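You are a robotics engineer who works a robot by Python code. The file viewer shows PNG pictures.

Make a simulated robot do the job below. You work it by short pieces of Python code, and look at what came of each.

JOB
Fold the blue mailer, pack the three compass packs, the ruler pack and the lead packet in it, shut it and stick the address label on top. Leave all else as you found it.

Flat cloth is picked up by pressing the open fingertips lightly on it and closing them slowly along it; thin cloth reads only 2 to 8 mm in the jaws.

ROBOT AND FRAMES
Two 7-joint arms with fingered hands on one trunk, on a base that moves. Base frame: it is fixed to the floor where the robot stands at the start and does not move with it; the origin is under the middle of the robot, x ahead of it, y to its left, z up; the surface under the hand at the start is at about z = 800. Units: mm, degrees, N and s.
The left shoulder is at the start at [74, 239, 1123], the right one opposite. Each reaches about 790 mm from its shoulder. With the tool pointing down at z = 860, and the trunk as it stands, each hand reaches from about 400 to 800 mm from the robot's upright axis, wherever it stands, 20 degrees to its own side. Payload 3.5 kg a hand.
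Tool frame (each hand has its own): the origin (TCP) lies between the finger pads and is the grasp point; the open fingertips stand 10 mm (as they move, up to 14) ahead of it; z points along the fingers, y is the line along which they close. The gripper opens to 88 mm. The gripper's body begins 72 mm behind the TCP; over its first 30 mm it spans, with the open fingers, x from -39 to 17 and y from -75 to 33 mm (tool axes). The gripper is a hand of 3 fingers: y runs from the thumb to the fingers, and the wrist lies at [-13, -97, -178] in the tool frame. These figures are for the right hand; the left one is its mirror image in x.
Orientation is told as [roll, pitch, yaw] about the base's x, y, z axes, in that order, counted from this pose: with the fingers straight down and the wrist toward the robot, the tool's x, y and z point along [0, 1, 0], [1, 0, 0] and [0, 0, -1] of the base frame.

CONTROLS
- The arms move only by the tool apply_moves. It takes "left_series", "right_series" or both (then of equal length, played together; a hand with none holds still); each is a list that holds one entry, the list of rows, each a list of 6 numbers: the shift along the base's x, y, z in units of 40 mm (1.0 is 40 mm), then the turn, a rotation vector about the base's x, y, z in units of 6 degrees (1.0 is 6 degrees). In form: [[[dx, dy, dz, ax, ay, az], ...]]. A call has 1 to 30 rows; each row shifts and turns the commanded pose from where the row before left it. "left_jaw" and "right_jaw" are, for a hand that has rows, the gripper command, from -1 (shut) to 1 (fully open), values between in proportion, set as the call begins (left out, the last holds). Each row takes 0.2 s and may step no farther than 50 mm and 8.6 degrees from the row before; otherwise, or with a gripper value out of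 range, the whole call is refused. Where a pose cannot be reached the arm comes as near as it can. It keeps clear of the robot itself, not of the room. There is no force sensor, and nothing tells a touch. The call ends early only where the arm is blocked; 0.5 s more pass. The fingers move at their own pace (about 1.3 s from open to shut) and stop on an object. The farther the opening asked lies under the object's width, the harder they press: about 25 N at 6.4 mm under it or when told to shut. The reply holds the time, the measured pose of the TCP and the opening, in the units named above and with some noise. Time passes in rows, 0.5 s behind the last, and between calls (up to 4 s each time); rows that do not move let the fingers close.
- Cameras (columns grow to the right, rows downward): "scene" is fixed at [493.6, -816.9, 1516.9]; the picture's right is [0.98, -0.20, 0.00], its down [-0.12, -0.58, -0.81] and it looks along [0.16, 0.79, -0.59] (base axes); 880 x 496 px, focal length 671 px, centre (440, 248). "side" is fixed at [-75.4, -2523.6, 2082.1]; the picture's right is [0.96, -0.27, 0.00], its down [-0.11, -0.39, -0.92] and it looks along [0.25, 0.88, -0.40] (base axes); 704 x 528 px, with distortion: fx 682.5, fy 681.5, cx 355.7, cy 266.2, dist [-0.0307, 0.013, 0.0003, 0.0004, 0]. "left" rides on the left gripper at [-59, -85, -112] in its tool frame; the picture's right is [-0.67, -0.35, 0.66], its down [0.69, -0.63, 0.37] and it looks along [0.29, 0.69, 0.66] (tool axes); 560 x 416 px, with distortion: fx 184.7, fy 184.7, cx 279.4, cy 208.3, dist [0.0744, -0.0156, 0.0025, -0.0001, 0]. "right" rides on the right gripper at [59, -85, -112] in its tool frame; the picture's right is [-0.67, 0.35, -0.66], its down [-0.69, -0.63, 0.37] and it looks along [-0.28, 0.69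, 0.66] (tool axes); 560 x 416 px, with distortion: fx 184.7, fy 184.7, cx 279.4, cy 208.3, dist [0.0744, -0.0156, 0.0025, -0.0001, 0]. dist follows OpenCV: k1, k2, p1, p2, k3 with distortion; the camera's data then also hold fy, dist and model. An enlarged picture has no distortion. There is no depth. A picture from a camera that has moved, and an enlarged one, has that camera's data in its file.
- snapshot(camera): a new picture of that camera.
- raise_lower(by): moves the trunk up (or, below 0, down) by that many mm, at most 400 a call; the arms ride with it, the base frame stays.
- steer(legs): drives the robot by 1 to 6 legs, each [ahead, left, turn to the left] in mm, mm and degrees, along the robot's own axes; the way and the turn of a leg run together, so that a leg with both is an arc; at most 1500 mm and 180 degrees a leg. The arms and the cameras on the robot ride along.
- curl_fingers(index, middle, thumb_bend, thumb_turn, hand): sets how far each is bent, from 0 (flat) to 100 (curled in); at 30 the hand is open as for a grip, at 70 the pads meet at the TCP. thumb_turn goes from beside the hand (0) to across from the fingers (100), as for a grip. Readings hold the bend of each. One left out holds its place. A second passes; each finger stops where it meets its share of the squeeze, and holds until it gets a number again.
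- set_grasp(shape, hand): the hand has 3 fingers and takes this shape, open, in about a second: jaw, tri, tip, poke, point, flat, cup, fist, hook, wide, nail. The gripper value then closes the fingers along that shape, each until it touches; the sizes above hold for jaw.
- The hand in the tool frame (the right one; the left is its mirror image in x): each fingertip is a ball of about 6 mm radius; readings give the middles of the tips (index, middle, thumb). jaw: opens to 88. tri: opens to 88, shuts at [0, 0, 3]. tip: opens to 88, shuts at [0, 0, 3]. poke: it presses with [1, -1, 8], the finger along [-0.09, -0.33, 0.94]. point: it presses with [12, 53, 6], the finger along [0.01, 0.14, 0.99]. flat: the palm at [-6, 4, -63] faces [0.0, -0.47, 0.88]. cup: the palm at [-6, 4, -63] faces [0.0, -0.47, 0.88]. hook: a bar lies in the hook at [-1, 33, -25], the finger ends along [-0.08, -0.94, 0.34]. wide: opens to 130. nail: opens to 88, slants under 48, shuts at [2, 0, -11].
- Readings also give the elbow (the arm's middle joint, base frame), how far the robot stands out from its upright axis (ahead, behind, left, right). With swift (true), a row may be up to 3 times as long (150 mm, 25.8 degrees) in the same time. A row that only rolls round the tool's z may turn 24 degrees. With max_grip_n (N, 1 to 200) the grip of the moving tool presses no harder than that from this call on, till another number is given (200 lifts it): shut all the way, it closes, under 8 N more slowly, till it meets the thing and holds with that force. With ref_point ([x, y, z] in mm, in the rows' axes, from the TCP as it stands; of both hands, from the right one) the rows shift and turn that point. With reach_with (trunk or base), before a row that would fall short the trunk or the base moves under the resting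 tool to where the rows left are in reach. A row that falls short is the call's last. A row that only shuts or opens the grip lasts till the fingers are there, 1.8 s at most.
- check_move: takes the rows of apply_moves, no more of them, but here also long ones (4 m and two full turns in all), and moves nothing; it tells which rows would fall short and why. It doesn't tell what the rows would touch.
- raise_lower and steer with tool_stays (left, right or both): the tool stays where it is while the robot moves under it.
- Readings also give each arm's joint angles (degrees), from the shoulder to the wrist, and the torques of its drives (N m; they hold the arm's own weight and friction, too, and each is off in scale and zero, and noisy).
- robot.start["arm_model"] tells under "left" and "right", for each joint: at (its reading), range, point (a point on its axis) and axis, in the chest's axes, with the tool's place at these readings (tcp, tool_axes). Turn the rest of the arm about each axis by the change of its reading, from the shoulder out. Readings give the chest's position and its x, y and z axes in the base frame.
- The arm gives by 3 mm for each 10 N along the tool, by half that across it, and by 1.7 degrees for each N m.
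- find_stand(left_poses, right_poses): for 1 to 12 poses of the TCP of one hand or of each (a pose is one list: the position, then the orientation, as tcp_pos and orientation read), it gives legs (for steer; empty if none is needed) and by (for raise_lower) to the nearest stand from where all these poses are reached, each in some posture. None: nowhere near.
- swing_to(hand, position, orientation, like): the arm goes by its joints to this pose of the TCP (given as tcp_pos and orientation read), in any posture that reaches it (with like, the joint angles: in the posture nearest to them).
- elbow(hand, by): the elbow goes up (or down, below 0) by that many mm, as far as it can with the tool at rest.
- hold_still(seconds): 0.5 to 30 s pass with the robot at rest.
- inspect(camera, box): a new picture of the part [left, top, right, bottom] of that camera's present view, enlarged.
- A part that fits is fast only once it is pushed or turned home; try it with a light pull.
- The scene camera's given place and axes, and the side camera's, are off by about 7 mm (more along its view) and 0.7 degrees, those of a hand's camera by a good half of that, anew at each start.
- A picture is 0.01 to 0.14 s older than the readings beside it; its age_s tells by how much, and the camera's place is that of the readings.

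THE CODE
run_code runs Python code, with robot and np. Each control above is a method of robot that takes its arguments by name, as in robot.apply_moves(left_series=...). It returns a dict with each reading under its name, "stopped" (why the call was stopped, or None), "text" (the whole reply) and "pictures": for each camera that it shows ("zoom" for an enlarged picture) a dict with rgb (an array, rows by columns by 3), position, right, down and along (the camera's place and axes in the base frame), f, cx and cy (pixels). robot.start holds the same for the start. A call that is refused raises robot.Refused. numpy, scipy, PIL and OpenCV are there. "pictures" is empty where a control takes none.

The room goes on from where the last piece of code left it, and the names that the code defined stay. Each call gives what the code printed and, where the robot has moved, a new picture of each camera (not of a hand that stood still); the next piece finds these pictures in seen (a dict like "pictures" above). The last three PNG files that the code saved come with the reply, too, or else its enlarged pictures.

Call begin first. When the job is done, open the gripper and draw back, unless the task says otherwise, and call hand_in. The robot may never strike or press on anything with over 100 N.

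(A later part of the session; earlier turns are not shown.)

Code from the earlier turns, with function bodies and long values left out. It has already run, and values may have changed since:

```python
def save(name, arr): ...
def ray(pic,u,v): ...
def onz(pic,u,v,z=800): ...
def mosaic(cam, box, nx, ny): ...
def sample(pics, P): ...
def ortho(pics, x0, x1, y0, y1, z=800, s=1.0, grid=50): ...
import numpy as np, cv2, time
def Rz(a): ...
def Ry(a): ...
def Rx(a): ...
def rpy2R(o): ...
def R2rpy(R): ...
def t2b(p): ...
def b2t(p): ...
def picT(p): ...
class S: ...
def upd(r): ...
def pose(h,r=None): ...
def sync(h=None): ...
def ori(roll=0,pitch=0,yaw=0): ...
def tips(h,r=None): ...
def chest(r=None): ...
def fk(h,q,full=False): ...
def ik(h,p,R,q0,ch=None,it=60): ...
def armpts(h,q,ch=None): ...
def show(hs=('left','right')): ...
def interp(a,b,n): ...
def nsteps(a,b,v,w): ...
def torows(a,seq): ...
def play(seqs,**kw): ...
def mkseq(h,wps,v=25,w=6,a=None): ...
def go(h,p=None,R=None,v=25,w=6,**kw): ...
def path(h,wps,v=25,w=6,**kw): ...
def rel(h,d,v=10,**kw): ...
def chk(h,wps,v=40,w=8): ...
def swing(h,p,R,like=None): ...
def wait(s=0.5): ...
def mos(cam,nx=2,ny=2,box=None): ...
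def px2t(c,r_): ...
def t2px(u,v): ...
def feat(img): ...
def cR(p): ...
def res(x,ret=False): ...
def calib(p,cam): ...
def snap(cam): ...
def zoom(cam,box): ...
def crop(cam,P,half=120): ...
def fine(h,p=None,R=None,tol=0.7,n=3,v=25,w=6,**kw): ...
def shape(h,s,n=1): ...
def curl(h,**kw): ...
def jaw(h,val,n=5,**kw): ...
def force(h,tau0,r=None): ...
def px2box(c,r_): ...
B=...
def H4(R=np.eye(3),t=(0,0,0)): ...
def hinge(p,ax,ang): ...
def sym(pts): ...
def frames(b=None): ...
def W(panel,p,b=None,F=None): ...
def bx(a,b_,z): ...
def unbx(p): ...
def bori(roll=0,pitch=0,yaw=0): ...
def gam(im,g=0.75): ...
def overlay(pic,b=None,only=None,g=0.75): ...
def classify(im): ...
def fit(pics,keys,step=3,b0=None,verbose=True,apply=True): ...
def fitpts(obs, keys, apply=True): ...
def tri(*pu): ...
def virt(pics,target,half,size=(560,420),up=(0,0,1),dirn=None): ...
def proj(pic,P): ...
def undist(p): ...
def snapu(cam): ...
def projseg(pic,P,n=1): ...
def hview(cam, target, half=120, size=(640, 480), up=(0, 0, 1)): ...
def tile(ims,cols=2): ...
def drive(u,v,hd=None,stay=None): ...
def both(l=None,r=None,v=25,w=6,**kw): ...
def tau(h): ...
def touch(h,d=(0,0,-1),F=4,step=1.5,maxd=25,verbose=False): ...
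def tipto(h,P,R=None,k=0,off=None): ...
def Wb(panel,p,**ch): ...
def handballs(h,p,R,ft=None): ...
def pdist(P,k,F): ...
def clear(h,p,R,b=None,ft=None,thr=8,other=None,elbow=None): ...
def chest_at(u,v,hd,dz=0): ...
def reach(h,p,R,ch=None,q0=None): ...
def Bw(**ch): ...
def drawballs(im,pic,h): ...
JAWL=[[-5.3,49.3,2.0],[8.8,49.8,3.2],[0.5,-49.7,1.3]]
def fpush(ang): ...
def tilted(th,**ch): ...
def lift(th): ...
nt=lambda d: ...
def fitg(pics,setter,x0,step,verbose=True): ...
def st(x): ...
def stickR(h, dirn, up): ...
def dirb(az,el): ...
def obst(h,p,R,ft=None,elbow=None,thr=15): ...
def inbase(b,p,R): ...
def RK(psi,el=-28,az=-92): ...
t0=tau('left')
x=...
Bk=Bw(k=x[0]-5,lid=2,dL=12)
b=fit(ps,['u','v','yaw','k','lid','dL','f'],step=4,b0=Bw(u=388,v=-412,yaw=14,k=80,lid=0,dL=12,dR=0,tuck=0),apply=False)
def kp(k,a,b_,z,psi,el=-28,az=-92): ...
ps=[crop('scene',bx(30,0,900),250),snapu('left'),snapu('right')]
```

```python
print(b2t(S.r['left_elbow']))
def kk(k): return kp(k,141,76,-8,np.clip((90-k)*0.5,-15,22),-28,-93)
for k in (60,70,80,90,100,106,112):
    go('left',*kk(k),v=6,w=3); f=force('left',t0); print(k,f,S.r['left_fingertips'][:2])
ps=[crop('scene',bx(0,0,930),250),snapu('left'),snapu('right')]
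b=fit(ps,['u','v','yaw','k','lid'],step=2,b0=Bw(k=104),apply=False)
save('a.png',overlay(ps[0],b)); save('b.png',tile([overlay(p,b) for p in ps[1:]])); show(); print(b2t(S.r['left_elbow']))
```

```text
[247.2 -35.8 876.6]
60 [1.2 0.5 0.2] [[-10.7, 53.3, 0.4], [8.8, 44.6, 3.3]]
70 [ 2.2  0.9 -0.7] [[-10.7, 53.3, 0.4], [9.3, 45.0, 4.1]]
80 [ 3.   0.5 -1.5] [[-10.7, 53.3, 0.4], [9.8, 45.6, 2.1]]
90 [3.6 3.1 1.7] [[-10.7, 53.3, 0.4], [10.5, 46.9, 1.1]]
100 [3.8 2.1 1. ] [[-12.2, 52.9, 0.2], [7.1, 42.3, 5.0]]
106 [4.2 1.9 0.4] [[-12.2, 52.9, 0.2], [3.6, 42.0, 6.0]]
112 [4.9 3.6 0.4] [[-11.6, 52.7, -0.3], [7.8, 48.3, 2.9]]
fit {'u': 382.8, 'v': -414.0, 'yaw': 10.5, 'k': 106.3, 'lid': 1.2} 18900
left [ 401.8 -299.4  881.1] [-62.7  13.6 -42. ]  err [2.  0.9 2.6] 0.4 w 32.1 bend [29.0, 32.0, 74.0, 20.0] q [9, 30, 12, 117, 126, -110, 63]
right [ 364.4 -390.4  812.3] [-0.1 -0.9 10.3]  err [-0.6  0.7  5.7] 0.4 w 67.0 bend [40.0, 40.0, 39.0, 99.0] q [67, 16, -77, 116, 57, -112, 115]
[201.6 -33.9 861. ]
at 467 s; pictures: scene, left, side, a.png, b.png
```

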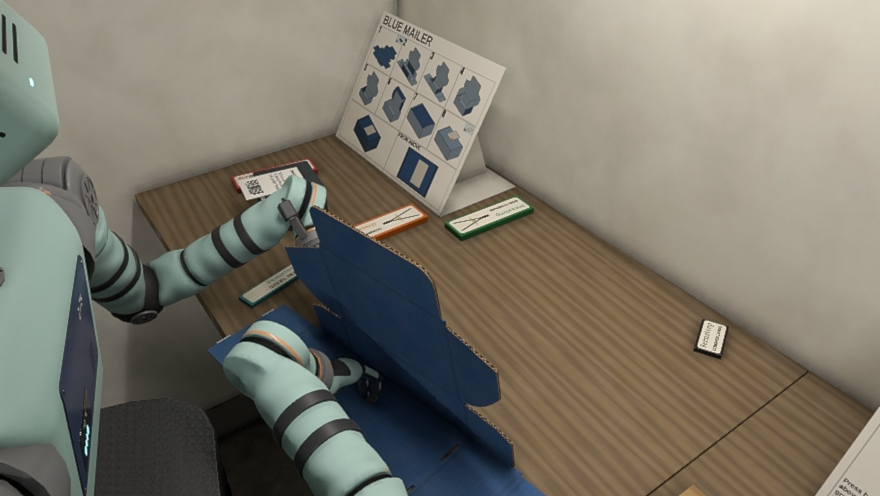

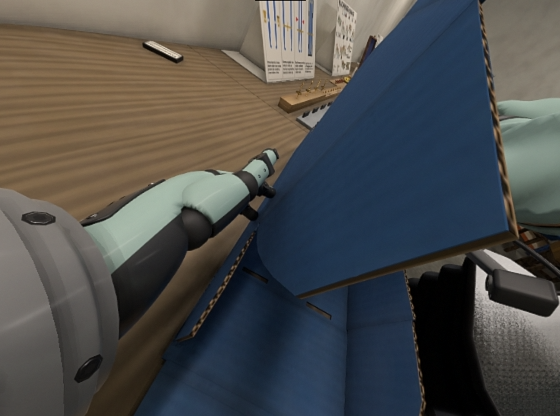

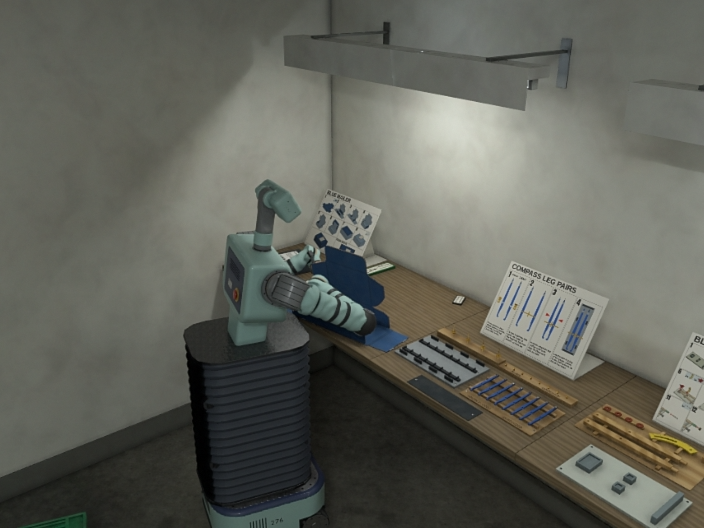

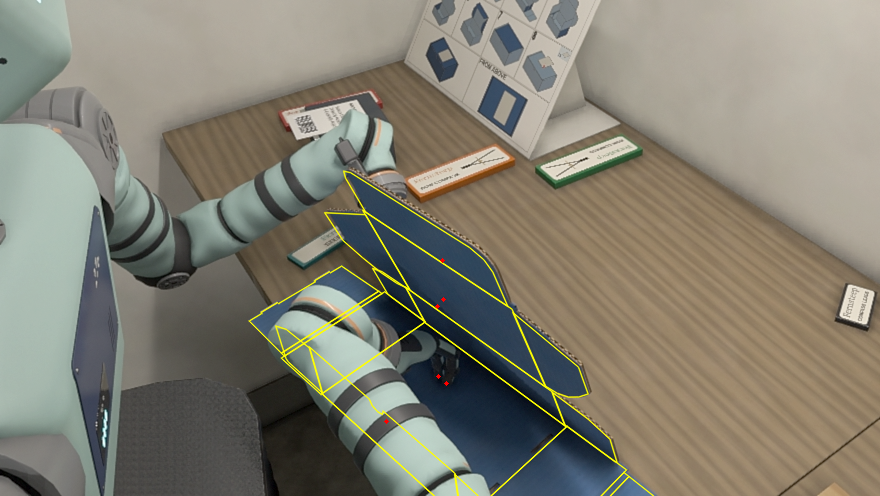

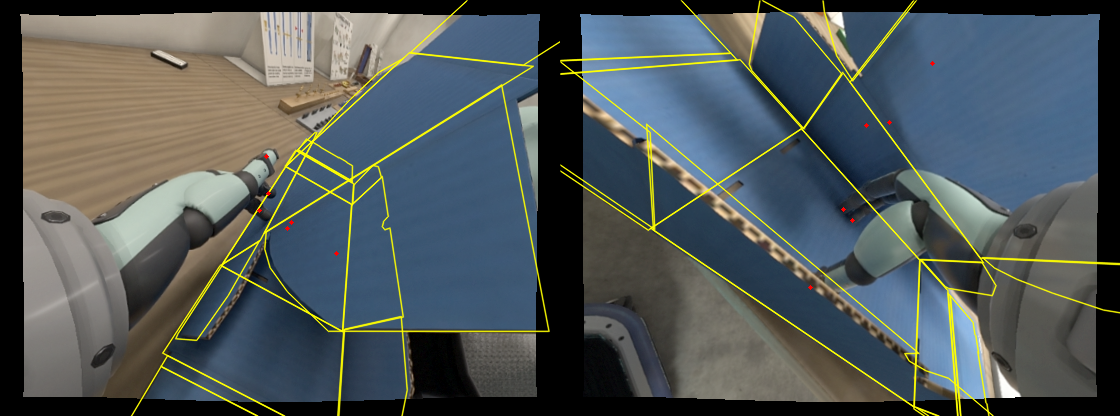

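```python
for k in (117,122,126):
    go('left',*kk(k),v=4,w=3); f=force('left',t0); print(k,f,S.r['left_fingertips'][:2])
wait(2)
ps=[crop('scene',bx(0,0,930),250),snapu('left')]
b=fit(ps,['u','k','lid'],step=2,b0=Bw(k=119),apply=False); o1=overlay(ps[0],b)
path('left',[kk(k) for k in(118,110,102,94,86,80)],v=3,w=2); wait(1)
ps=[crop('scene',bx(0,0,930),250),snapu('left')]
b=fit(ps,['u','v','yaw','k','lid','dL'],step=2,b0=Bw(k=90),apply=False)
save('a.png',tile([o1,overlay(ps[0],b)])); save('b.png',overlay(hview('left',bx(60,0,880),130),b)); show()
```

```text
117 [2.1 2.7 3.8] [[-12.8, 54.3, -1.8], [8.0, 41.2, 4.2]]
122 [4.2 3.2 5.1] [[-12.8, 54.3, -1.8], [3.5, 39.7, 5.4]]
126 [5.5 4.9 2.2] [[-12.8, 54.3, -1.8], [7.9, 49.6, 3.6]]
fit {'u': 382.4, 'k': 120.8, 'lid': 2.4} 5730
fit {'u': 384.5, 'v': -416.0, 'yaw': 10.5, 'k': 92.5, 'lid': 0.3, 'dL': 11.8} 5159
left [ 435.3 -294.8  887.8] [-74.7  24.5 -37.9]  err [-0.4  2.5  2.8] 0.5 w 30.7 bend [29.0, 45.0, 74.0, 20.0] q [12, 32, 11, 108, 129, -108, 74]
right [ 363.9 -390.3  812.2] [ 0.  -1.  10.5]  err [-1.1  0.8  5.6] 0.2 w 64.8 bend [40.0, 40.0, 41.0, 99.0] q [67, 16, -77, 115, 57, -111, 114]
at 478 s; pictures: scene, left, side, a.png, b.png
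```

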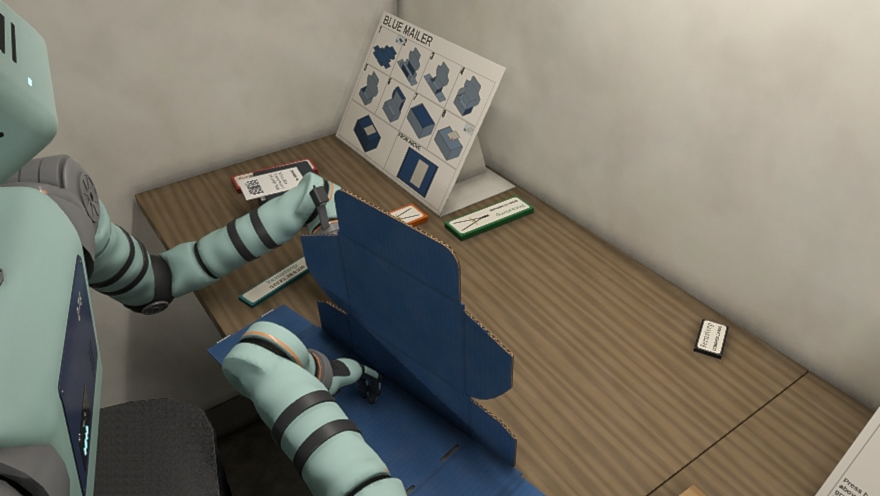

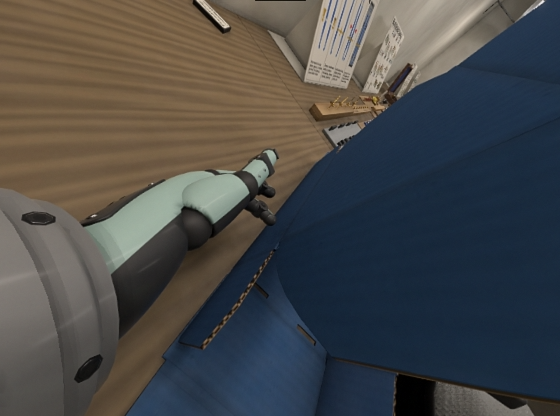

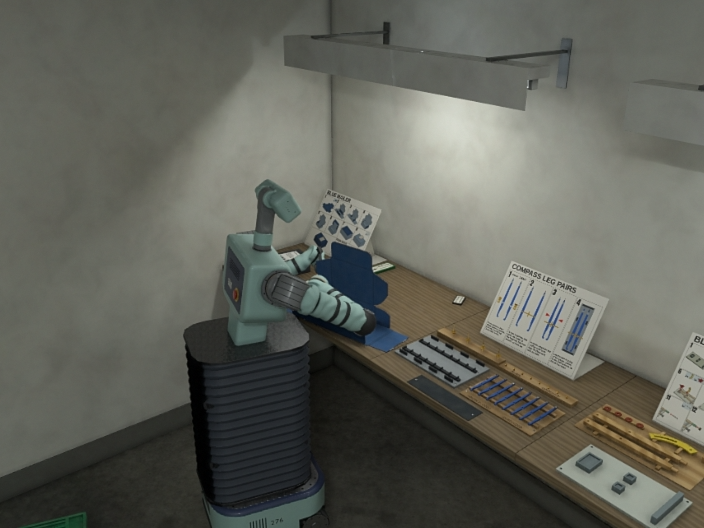

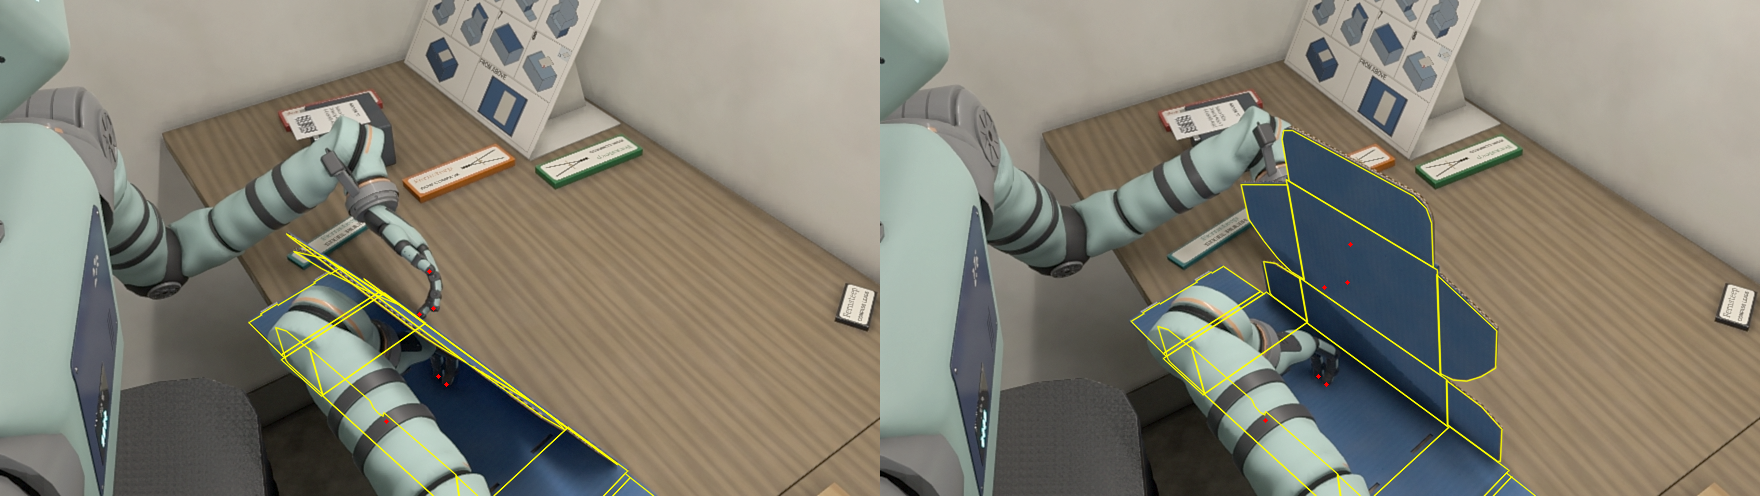

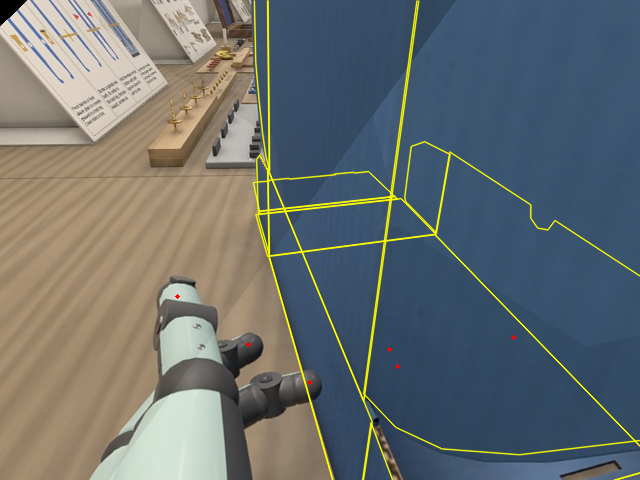

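```python
B.update(b)
p=S.cmd['left'][0]
path('left',[(p+Rz(B['yaw'])@[25,30,0],None),(p+Rz(B['yaw'])@[25,135,25],None)],v=15)
shape('left','jaw',2); print(S.r['left_fingertips'])
ps=[crop('scene',bx(0,0,930),250),snapu('left')]
fit(ps,['u','v','yaw','k','lid','dL'],step=2)
def frameR(y,z):
    z=np.array(z,float); z/=np.linalg.norm(z); y=np.array(y,float); y=y-z*(y@z); y/=np.linalg.norm(y)
    return Rz(B['yaw'])@np.stack([np.cross(y,z),y,z],1)
def lidp(phi,b_=92,a=83,z=868,az=-4):
    R=Rz(B['yaw'])@Ry(phi)@Rz(az)@np.array([[-1,0,0],[0,0,-1],[0,-1,0]]).T
    return tipto('left',bx(a,b_,z),R,off=JAWL[1])
for phi,b_,a,l in((-28,200,95,0),(-28,140,95,0),(-28,92,90,0),(-10,92,83,0),(10,92,80,-20),(25,92,77,-38)):
    pr=lidp(phi,b_,a); q,e,el=reach('left',*pr)
    print(phi,q,e,el,unbx(pr[0]+pr[1]@JAWL[2]),clear('left',*pr,Bw(lid=l),thr=6,other=pose('right')+(None,)),obst('left',*pr,elbow=el))
```

```text
[[-5.4, 48.5, 1.4], [8.9, 49.8, 3.7], [-0.4, -49.8, 1.4]]
fit {'u': 383.3, 'v': -415.5, 'yaw': 10.1, 'k': 92.0, 'lid': 0.4, 'dL': 11.9} 5415
-28 [-18, 41, 27, 132, 110, -78, 127] 0.1 [ 89.6  55.3 919.1] [ 55.7 201.3 959.8] {} {}
-28 [-9, 39, 17, 135, 97, -78, 138] 0.0 [125.8  33.7 895.2] [ 55.7 141.3 959.8] {'thb-dL': -9, 'thbT-dL': -1} {}
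-28 [-2, 35, 8, 137, 87, -81, 146] 0.0 [152.7   6.3 874.9] [ 50.7  93.3 959.8] {'mid-eBL': 4, 'thb-dL': -11, 'palm-dL': -3} {}
-10 [3, 50, 4, 131, 102, -76, 159] 0.1 [199.8  50.7 926.2] [ 74.   93.3 967.4] {'mid-k': 1, 'midT-k': 1, 'thb-lid': -4, 'thbT-lid': -3, 'mid-eBL': 1, 'thb-dL': -3, 'thbT-dL': 6, 'palm-dL': 1, 'ring-dL': 5} {}
10 [9, 61, -4, 121, 122, -73, 163] 0.0 [240.   67.4 970.2] [105.6  93.3 964.5] {'mid-k': -4, 'midT-k': -2, 'midT-lid': 6, 'thb-lid': -3, 'thbT-lid': -3, 'mid-eBL': -3, 'thb-dL': -3, 'palm-dL': 1, 'ring-dL': 5} {}
25 [15, 65, -11, 112, 137, -75, 165] 0.0 [262.5  66.3 988. ] [126.7  93.3 954.6] {'mid-k': -8, 'midT-k': -5, 'midT-lid': 4, 'thb-lid': -8, 'thbT-lid': -7, 'mid-eBL': -7, 'thb-dL': -8, 'thbT-dL': 5, 'palm-dL': -2, 'ring-dL': 3} {}
at 484 s; pictures: scene, left, side, 659_zoom.png
```

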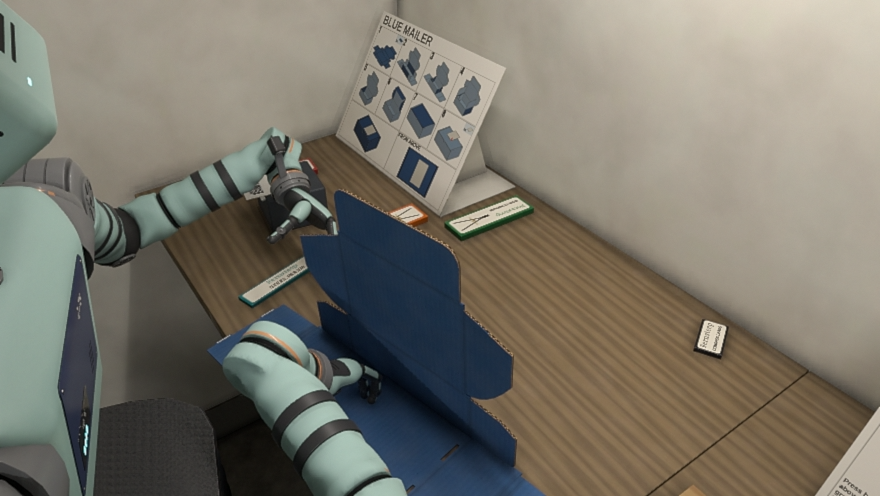

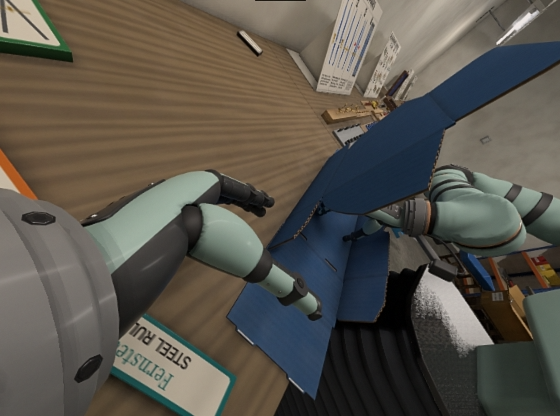

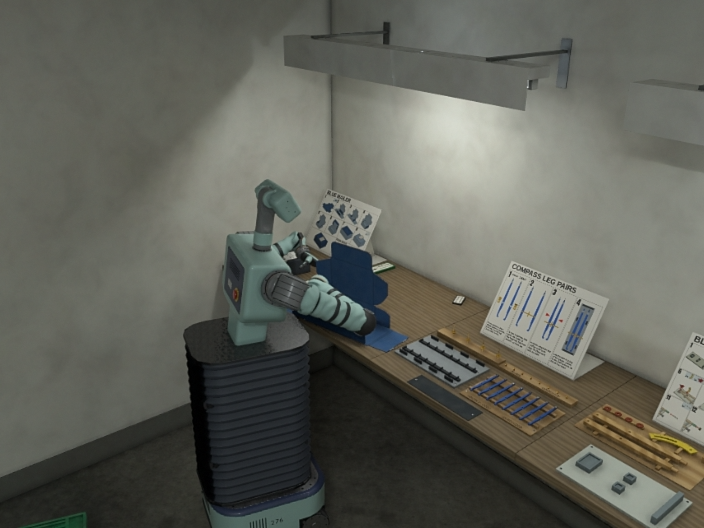

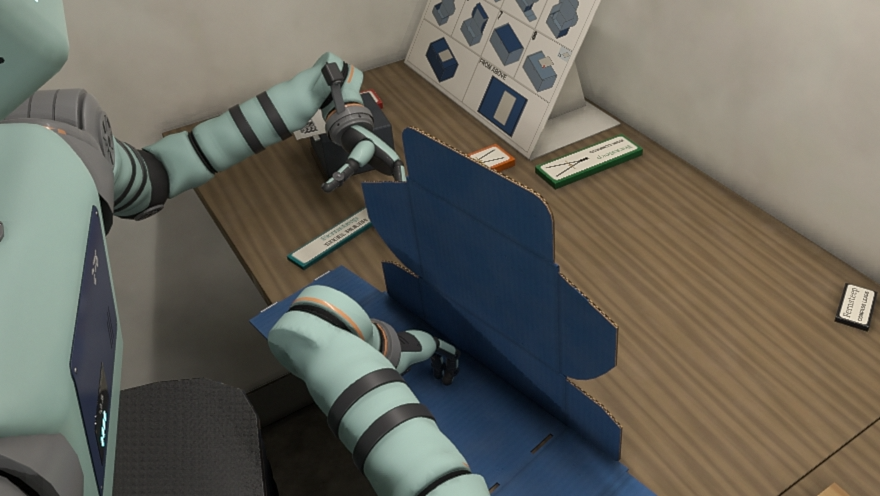

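```python
wp=[lidp(-38,215,98,880),lidp(-38,200,96),lidp(-38,95,93),lidp(-25,94,86),lidp(-10,94,83),lidp(5,94,82)]
print(chk('left',wp+[lidp(20,94,81)]))
print([clear('left',*w,thr=4,other=pose('right')+(None,)) for w in interp(S.cmd['left'],wp[0],5)])
go('left',*wp[0],v=15); path('left',wp[1:3],v=10); t0=tau('left')
for w in wp[3:]:
    go('left',*w,v=5,w=2.5); print(force('left',t0),[unbx(t) for t in tips('left')])
ps=[crop('scene',bx(50,0,950),220),snapu('left')]
b=fit(ps[:1],['k','lid','dL'],step=3,b0=Bw(k=88,lid=-15,dL=5),apply=False)
save('a.png',overlay(ps[0],b)); show()
```

```text
every row is in reach
left fingertips at the last pose, as now bent (base frame): [[544.0, -91.0, 866.0], [534.0, -100.0, 870.0], [568.0, -74.0, 960.0]]
[{}, {}, {}, {}, {}]
[ 1.   0.9 -0.3] [array([ 99.4,  95. , 874.9]), array([ 87.5,  94.1, 866.1]), array([ 52.8,  95.2, 961.7])]
[ 1.  -1.2 -2.9] [array([ 98.4,  95.4, 873.4]), array([ 84.6,  94.5, 867.9]), array([ 74.3,  98.2, 973.5])]
[ 3.3 -3.  -6.9] [array([ 98.2,  94.8, 869.2]), array([ 85.4,  93.7, 868.3]), array([ 99.3,  98.8, 972.1])]
fit {'k': 85.7, 'lid': -15.1, 'dL': 7.3} 4994
left [ 461.2 -303.5  918. ] [  94.1   86.  -169.4]  err [1.  0.2 1.2] 1.1 w 85.1 bend [30.0, 30.0, 15.0, 98.0] q [7, 46, 7, 125, 115, -90, 170]
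right [ 364.1 -390.2  812.3] [ 0.  -0.9 10.4]  err [-1.   0.8  5.7] 0.3 w 67.1 bend [40.0, 40.0, 39.0, 99.0] q [67, 16, -77, 116, 57, -111, 114]
at 495 s; pictures: scene, left, side, a.png
```

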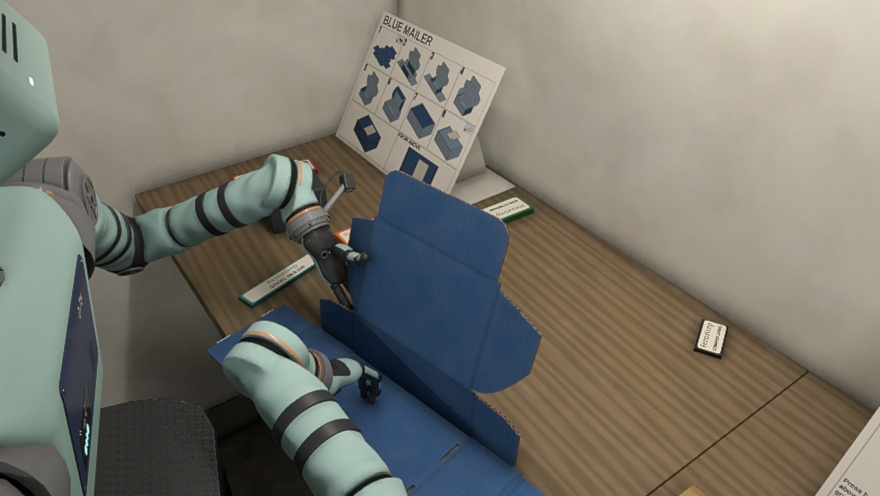

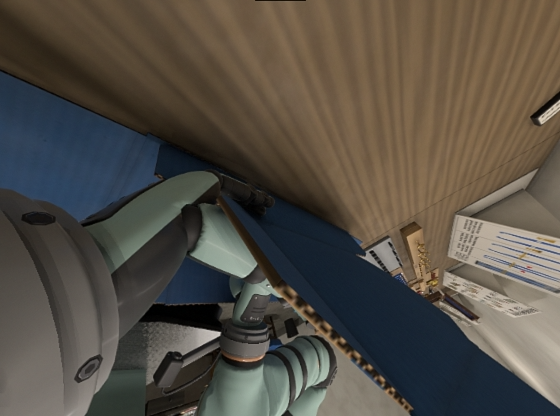

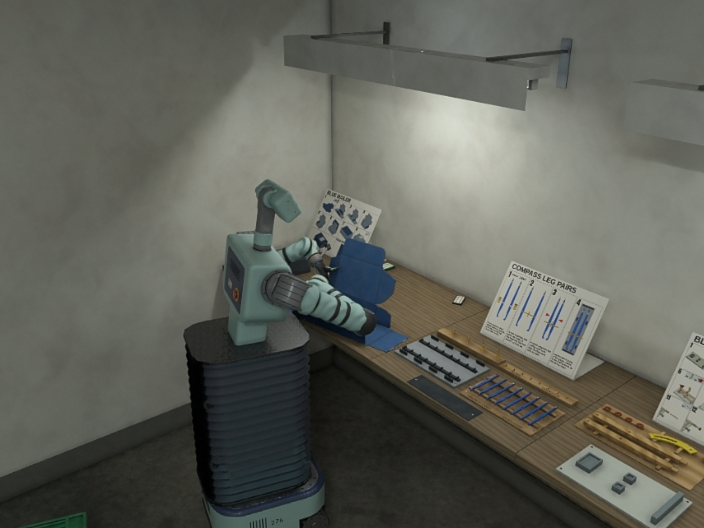

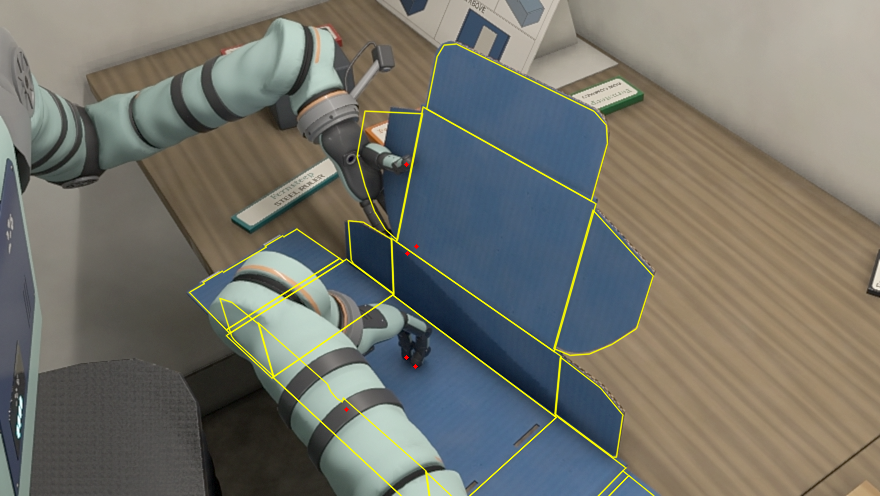

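```python
for w in [lidp(5,104,81),lidp(12,104,80),lidp(19,104,79)]:
    go('left',*w,v=4,w=2.5); f=force('left',t0); print(f,[unbx(t) for t in tips('left')])
    if np.linalg.norm(f)>13: break
ps=[crop('scene',bx(50,0,950),220)]
b=fit(ps,['k','lid','dL'],step=4,b0=Bw(k=86,lid=-25,dL=-25),apply=False)
save('a.png',overlay(ps[0],b)); show()
```

```text
[ 5.9 -9.9 -4.5] [array([ 95.6, 102.3, 869.4]), array([ 81.3, 100.7, 872.4]), array([ 97.2, 106.3, 972.3])]
[  7.6 -13.1  -5.7] [array([ 96.5, 102.7, 868.7]), array([ 81.8, 100.6, 872.1]), array([110.2, 107.4, 970.6])]
fit {'k': 85.7, 'lid': -20.3, 'dL': -19.0} 4960
left [ 464.  -294.7  917.3] [  96.2   78.9 -167.5]  err [ 1.7 -1.5  2.5] 1.0 w 85.3 bend [30.0, 32.0, 13.0, 98.0] q [7, 56, 2, 121, 123, -80, 166]
right [ 363.1 -388.7  812.4] [ 0.1 -0.9 10.6]  err [-2.   2.4  5.8] 0.2 w 65.0 bend [40.0, 40.0, 41.0, 99.0] q [67, 16, -78, 116, 57, -111, 115]
at 497 s; pictures: scene, left, side, a.png
```

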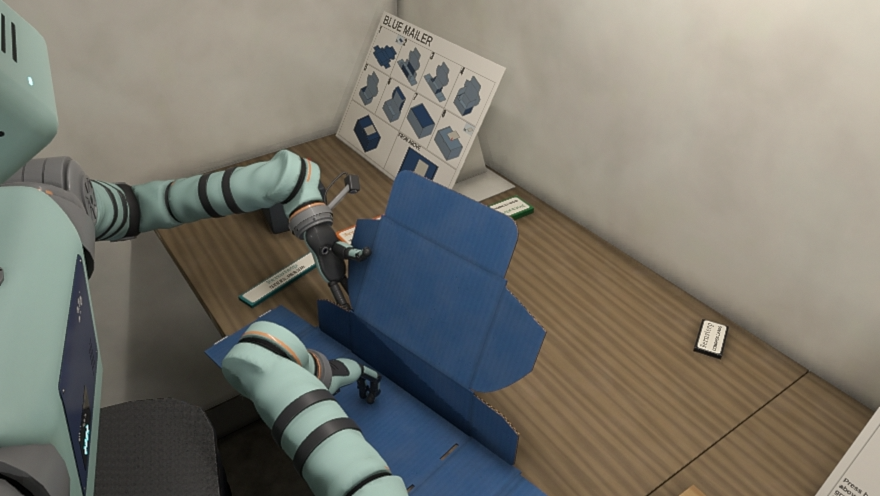

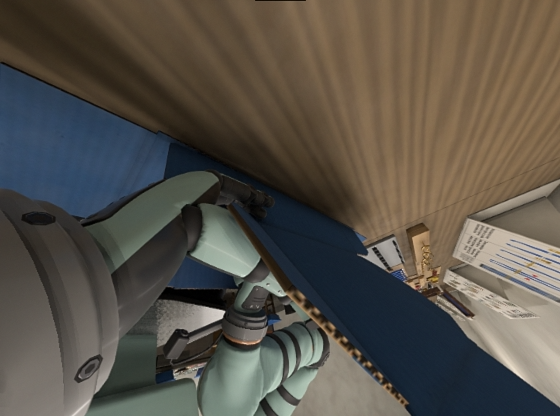

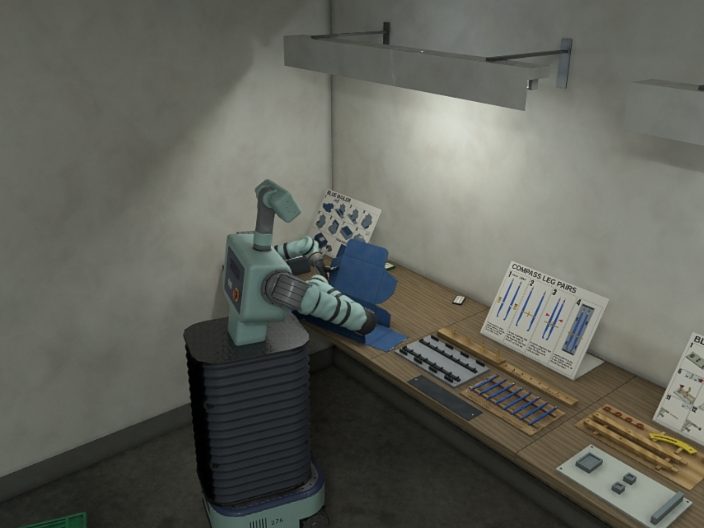

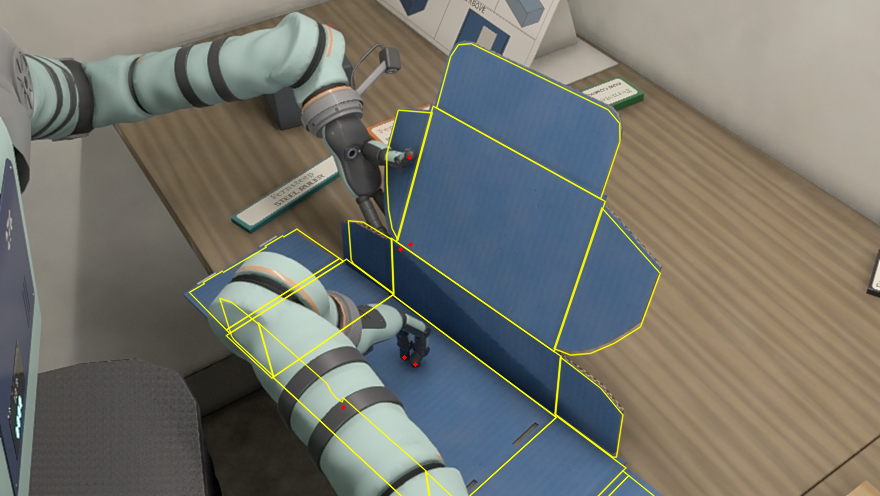

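```python
for w in [lidp(5,99,82),lidp(-3,96,83),lidp(-10,95,84),lidp(-18,95,86),lidp(-26,95,89)]:
    go('left',*w,v=4,w=2.5); f=force('left',t0); print(f,S.r['left_bend'],[unbx(t) for t in tips('left')])
    if np.linalg.norm(f)>16: break
save('b.png',tile([gam(crop('scene',bx(80,150,930),80)['rgb']),gam(crop('side',bx(80,150,930),110)['rgb'])])); show()
```

```text
[ 3.3 -7.  -2.2] [30.0, 29.0, 11.0, 97.0] [array([ 98.1, 100.6, 870.3]), array([ 81.4,  99. , 869.8]), array([102.9, 104. , 973.5])]
[ 1.9 -6.2 -5.6] [30.0, 28.0, 15.0, 97.0] [array([ 97.2,  97.2, 871. ]), array([ 82.5,  96.6, 866.7]), array([ 86.4, 101.4, 972.9])]
[ 1.1 -6.2 -3.8] [30.0, 31.0, 16.0, 97.0] [array([ 96.9,  94.7, 873.7]), array([ 81.3,  93.2, 869.4]), array([ 71.9,  98.7, 974.5])]
[ 0.2 -6.4 -2.5] [30.0, 30.0, 32.0, 97.0] [array([100.3,  94.6, 874.2]), array([ 87.1,  93.3, 868.6]), array([ 64.9,  95.3, 968.2])]
[-0.1 -3.1 -1.1] [30.0, 30.0, 33.0, 97.0] [array([101.8,  95.3, 876.9]), array([ 89.5,  93.9, 869.5]), array([ 53.2,  95.8, 963.1])]
left [ 440.9 -306.7  918.2] [-86.   64.   10.2]  err [ 0.6 -0.5  1.5] 0.1 w 86.1 bend [30.0, 30.0, 33.0, 97.0] q [-4, 47, 5, 137, 87, -69, 149]
right [ 362.8 -389.   812.8] [ 0.  -0.7 10.6]  err [-2.3  2.1  6.2] 0.3 w 67.4 bend [40.0, 40.0, 39.0, 99.0] q [67, 16, -78, 115, 57, -110, 115]
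at 503 s; pictures: scene, left, side, b.png
```

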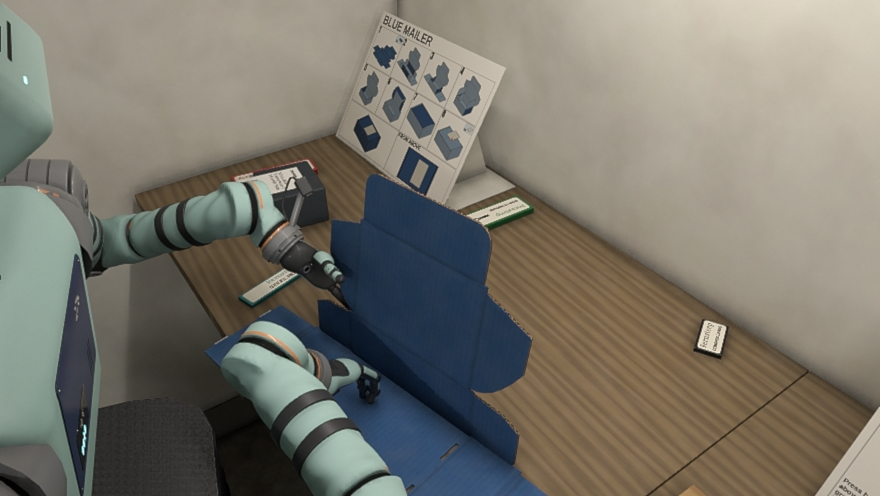

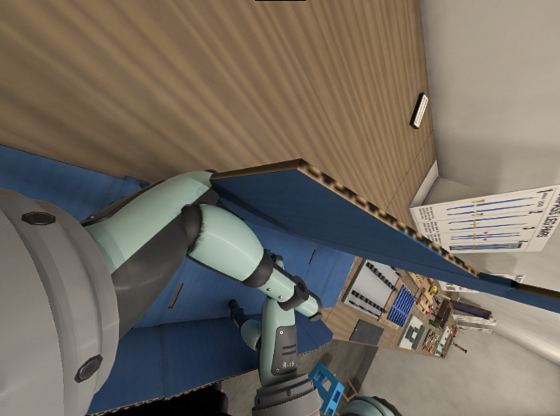

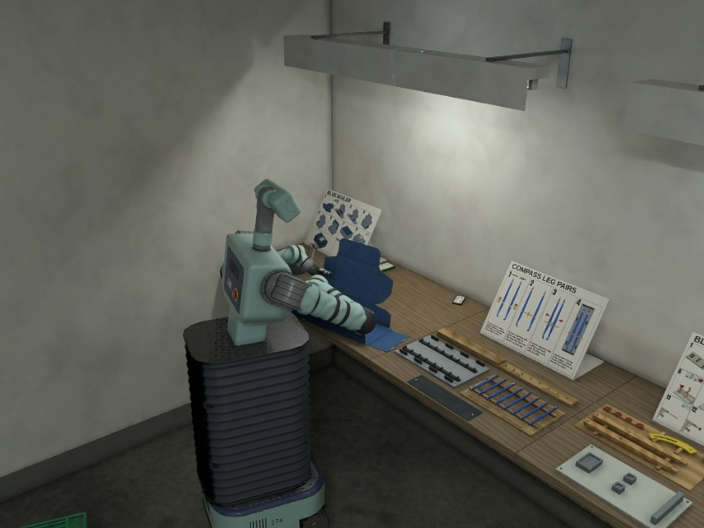

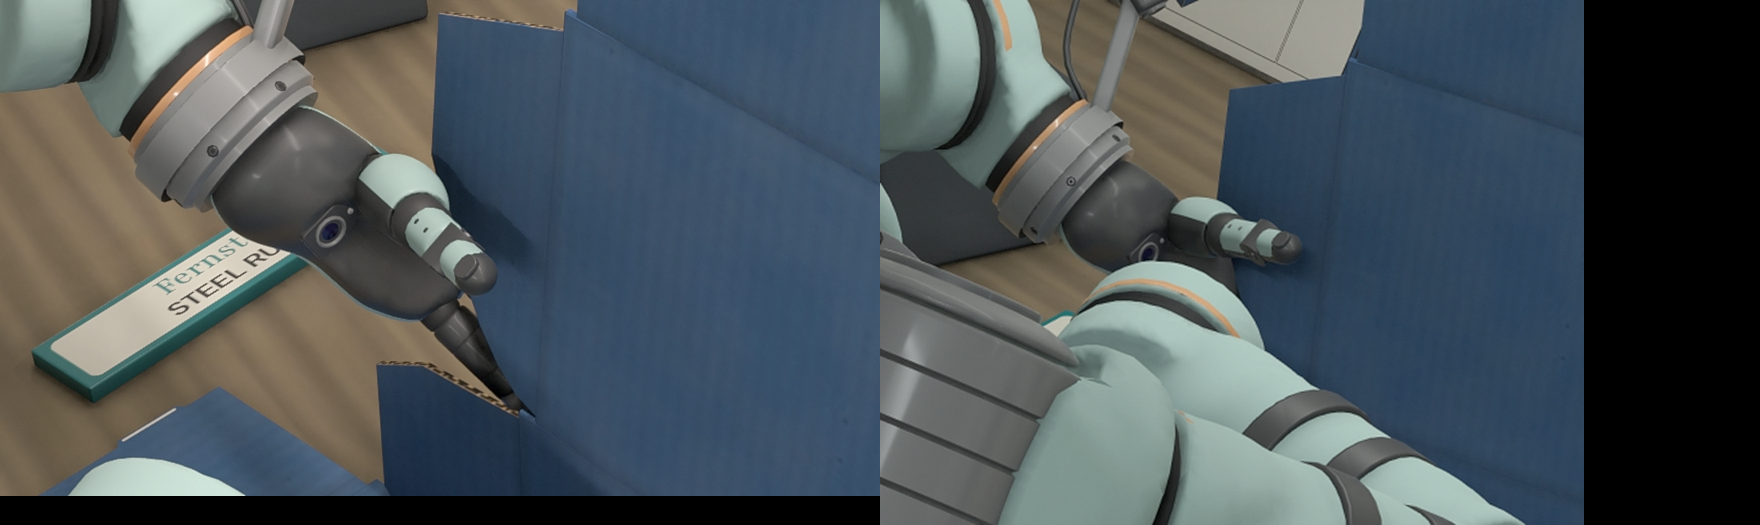

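```python
for w in [lidp(-32,97,93),lidp(-32,120,95),lidp(-32,150,96),lidp(-32,215,96,885)]:
    go('left',*w,v=7,w=2.5); f=force('left',t0); print(f,S.r['left_bend'])
go('left',bx(0,290,960),bori(-20,-20,-70),v=20)
ps=[crop('scene',bx(0,0,930),250),snapu('left')]
b=fit(ps,['u','v','yaw','k','lid','dL','f'],step=2,b0=Bw(k=89,lid=-4,dL=-10),apply=True)
save('a.png',overlay(ps[0],b)); save('b.png',overlay(hview('left',bx(0,100,900),150),b)); show()
```

```text
[ 1.4 -5.  -2. ] [30.0, 30.0, 33.0, 97.0]
[ 0.8 -4.7 -1.5] [30.0, 30.0, 33.0, 97.0]
[ 3.  -8.9 -3.1] [30.0, 30.0, 33.0, 97.0]
[ 3.8 -8.2 -3.1] [30.0, 30.0, 33.0, 97.0]
fit {'u': 381.6, 'v': -414.1, 'yaw': 11.2, 'k': 84.5, 'lid': -5.1, 'dL': -9.3, 'f': 88.6} 5695
left [ 332.5 -129.1  961.3] [-20.1 -20.2 -60.2]  err [0.1 0.9 1.3] 0.4 w 86.2 bend [30.0, 30.0, 33.0, 97.0] q [-17, 38, 52, 133, 152, -113, 11]
right [ 363.  -389.1  812.8] [-0.1 -0.7 10.5]  err [-2.   2.   6.2] 0.4 w 67.8 bend [40.0, 40.0, 39.0, 99.0] q [67, 16, -78, 115, 57, -111, 115]
at 514 s; pictures: scene, left, side, a.png, b.png
```

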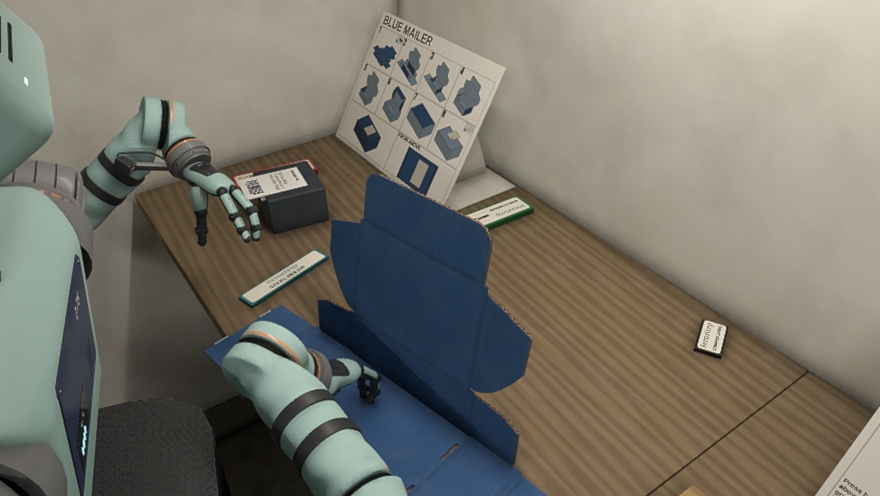

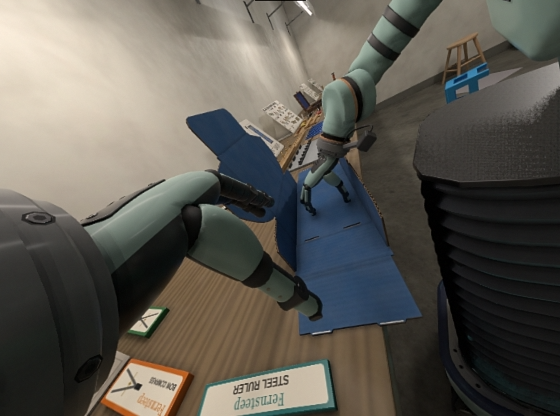

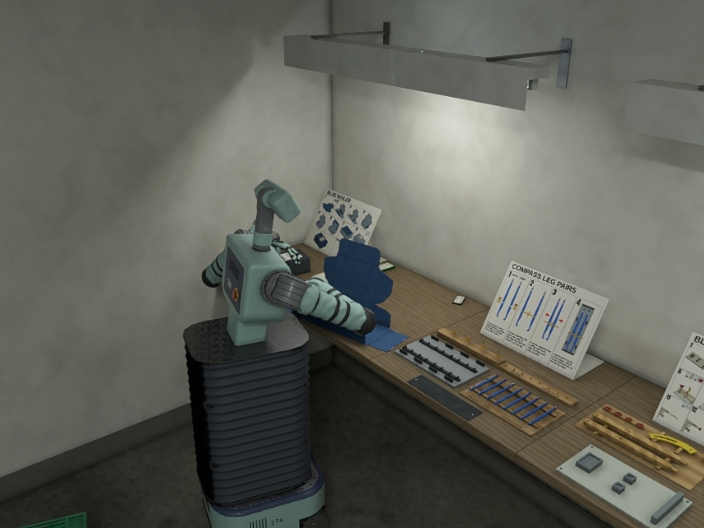

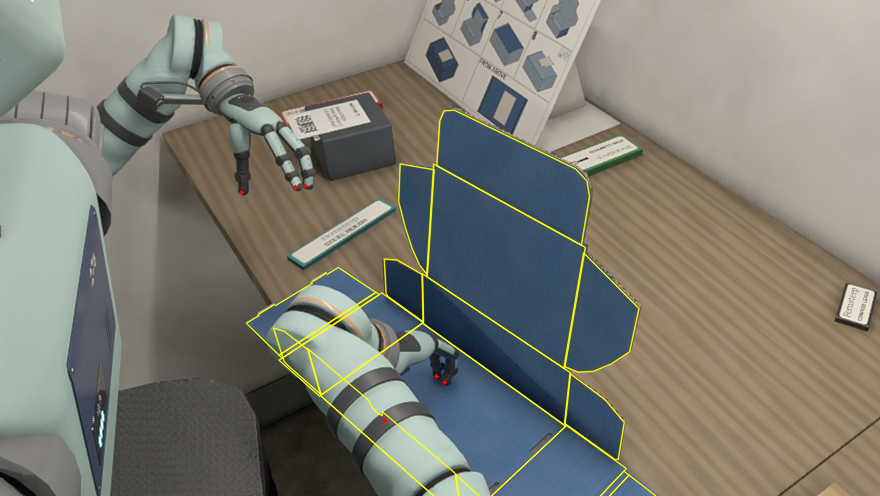

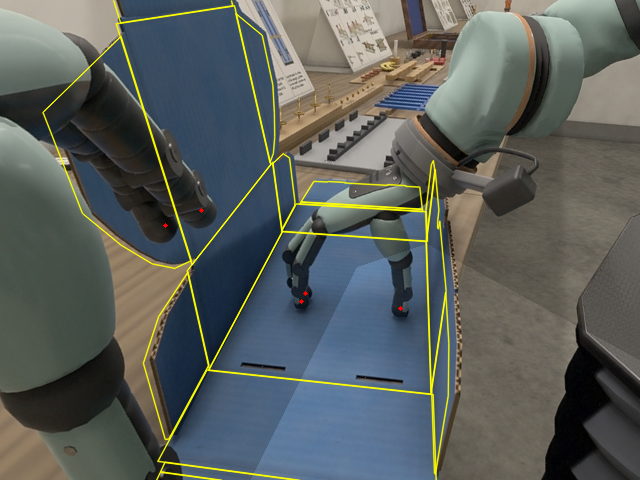

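```python
LOG=[]
_upd=upd
def upd(r):
    if 'left_tcp_pos' in r: LOG.append({k:v for k,v in r.items() if k not in('pictures','text')})
    return _upd(r)
shape('left','hook',1); curl('left',index=37,middle=37); wait(0.5); print(S.r['left_fingertips'])
def kk(k,b_=76): return kp(k,139,b_,-8,np.clip((90-k)*0.5,-15,22),-28,-97)
wp=[kp(62,139,250,-8,5,-28,-97),kp(68,139,200,-8,5,-28,-97),kp(72,139,78,-8,5,-28,-97)]
seq=mkseq('left',wp,25,6)
print([ (i,c) for i,c in enumerate([{**clear('left',*w,thr=5),**obst('left',*w,thr=8)} for w in seq]) if c])
print(chk('left',wp+[kk(128)]))
```

```text
[[-5.1, 31.2, 2.0], [9.8, 43.3, 3.3], [-40.4, 40.6, -35.0]]
[]
every row is in reach
left fingertips at the last pose, as now bent (base frame): [[497.0, -132.0, 867.0], [508.0, -129.0, 851.0], [521.0, -127.0, 913.0]]
at 518 s; pictures: scene, left, side
```

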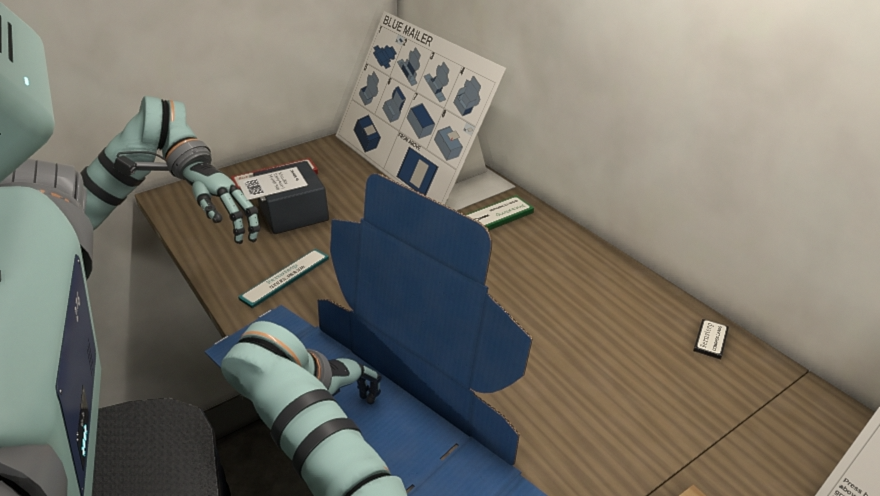

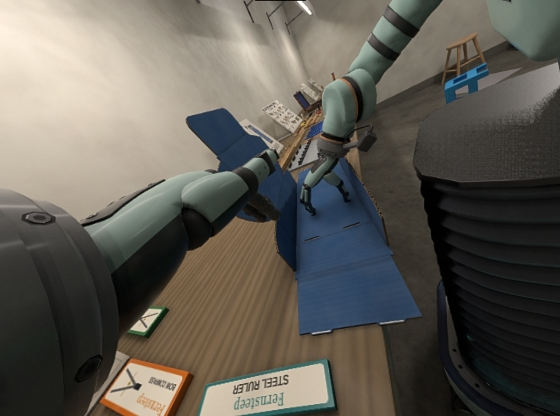

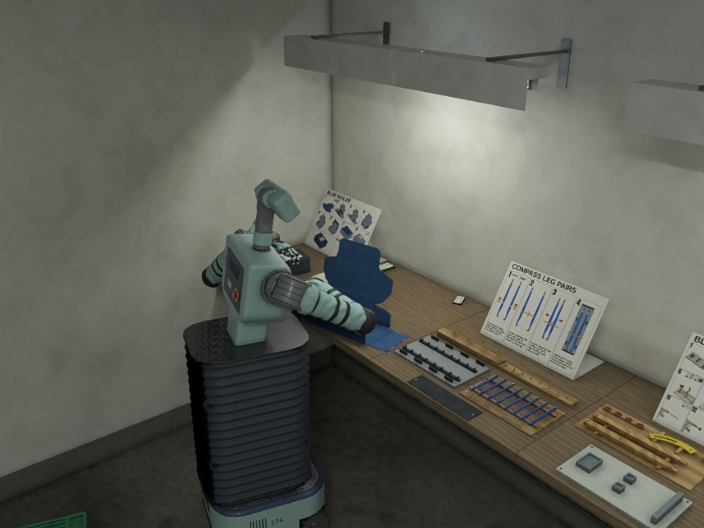

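```python
curl('left',index=35,middle=35); wait(0.5); print(S.r['left_fingertips'])
path('left',wp[:2],v=20); go('left',*wp[2],v=12); print(b2t(S.r['left_elbow']))
path('left',[kk(k) for k in(82,92,102,112,120)],v=5,w=3)
ps=[crop('scene',bx(0,0,930),250)]; b=fit(ps,['k'],step=3,b0=Bw(k=114),apply=False); print(S.r['left_fingertips'])
kn=120+min(9,122-b['k']); print(kn)
go('left',*kk(kn),v=3); wait(4)
ps=[crop('scene',bx(0,0,930),250)]; b=fit(ps,['k'],step=3,b0=Bw(k=120),apply=False); o1=overlay(ps[0],b)
path('left',[kk(k) for k in(118,110,102,94,86,76)],v=3,w=2); wait(1)
path('left',[kp(72,139,200,-8,5,-28,-97),kp(68,145,260,-8,5,-28,-97)],v=15)
ps=[crop('scene',bx(0,0,930),250),snapu('left')]
b=fit(ps,['u','v','yaw','k','lid','dL'],step=2,b0=Bw(k=92),apply=True)
save('a.png',tile([o1,overlay(ps[0],b)])); save('b.png',overlay(hview('left',bx(20,100,880),130),b)); show()
```

```text
[[-4.3, 44.2, 3.3], [9.5, 43.9, 2.7], [-40.4, 40.6, -35.0]]
[247.1  26.2 924.3]
fit {'k': 117.6} 3818
[[-5.0, 47.9, 3.0], [8.7, 45.0, 3.2], [-40.4, 40.6, -35.0]]
124.4
fit {'k': 121.2} 3820
fit {'u': 380.1, 'v': -415.3, 'yaw': 10.6, 'k': 94.3, 'lid': -3.3, 'dL': -7.9} 4873
left [ 412.5 -110.   886.3] [-75.1  24.3 -41.3]  err [ 1.7 -0.3  2.9] 0.3 w 37.5 bend [35.0, 35.0, 76.0, 21.0] q [-6, 62, 14, 92, 162, -109, 45]
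right [ 363.  -389.2  812.5] [ 0.  -0.7 10.4]  err [-2.1  1.9  5.9] 0.4 w 65.5 bend [40.0, 40.0, 41.0, 99.0] q [68, 16, -78, 116, 58, -111, 115]
at 543 s; pictures: scene, left, side, a.png, b.png
```

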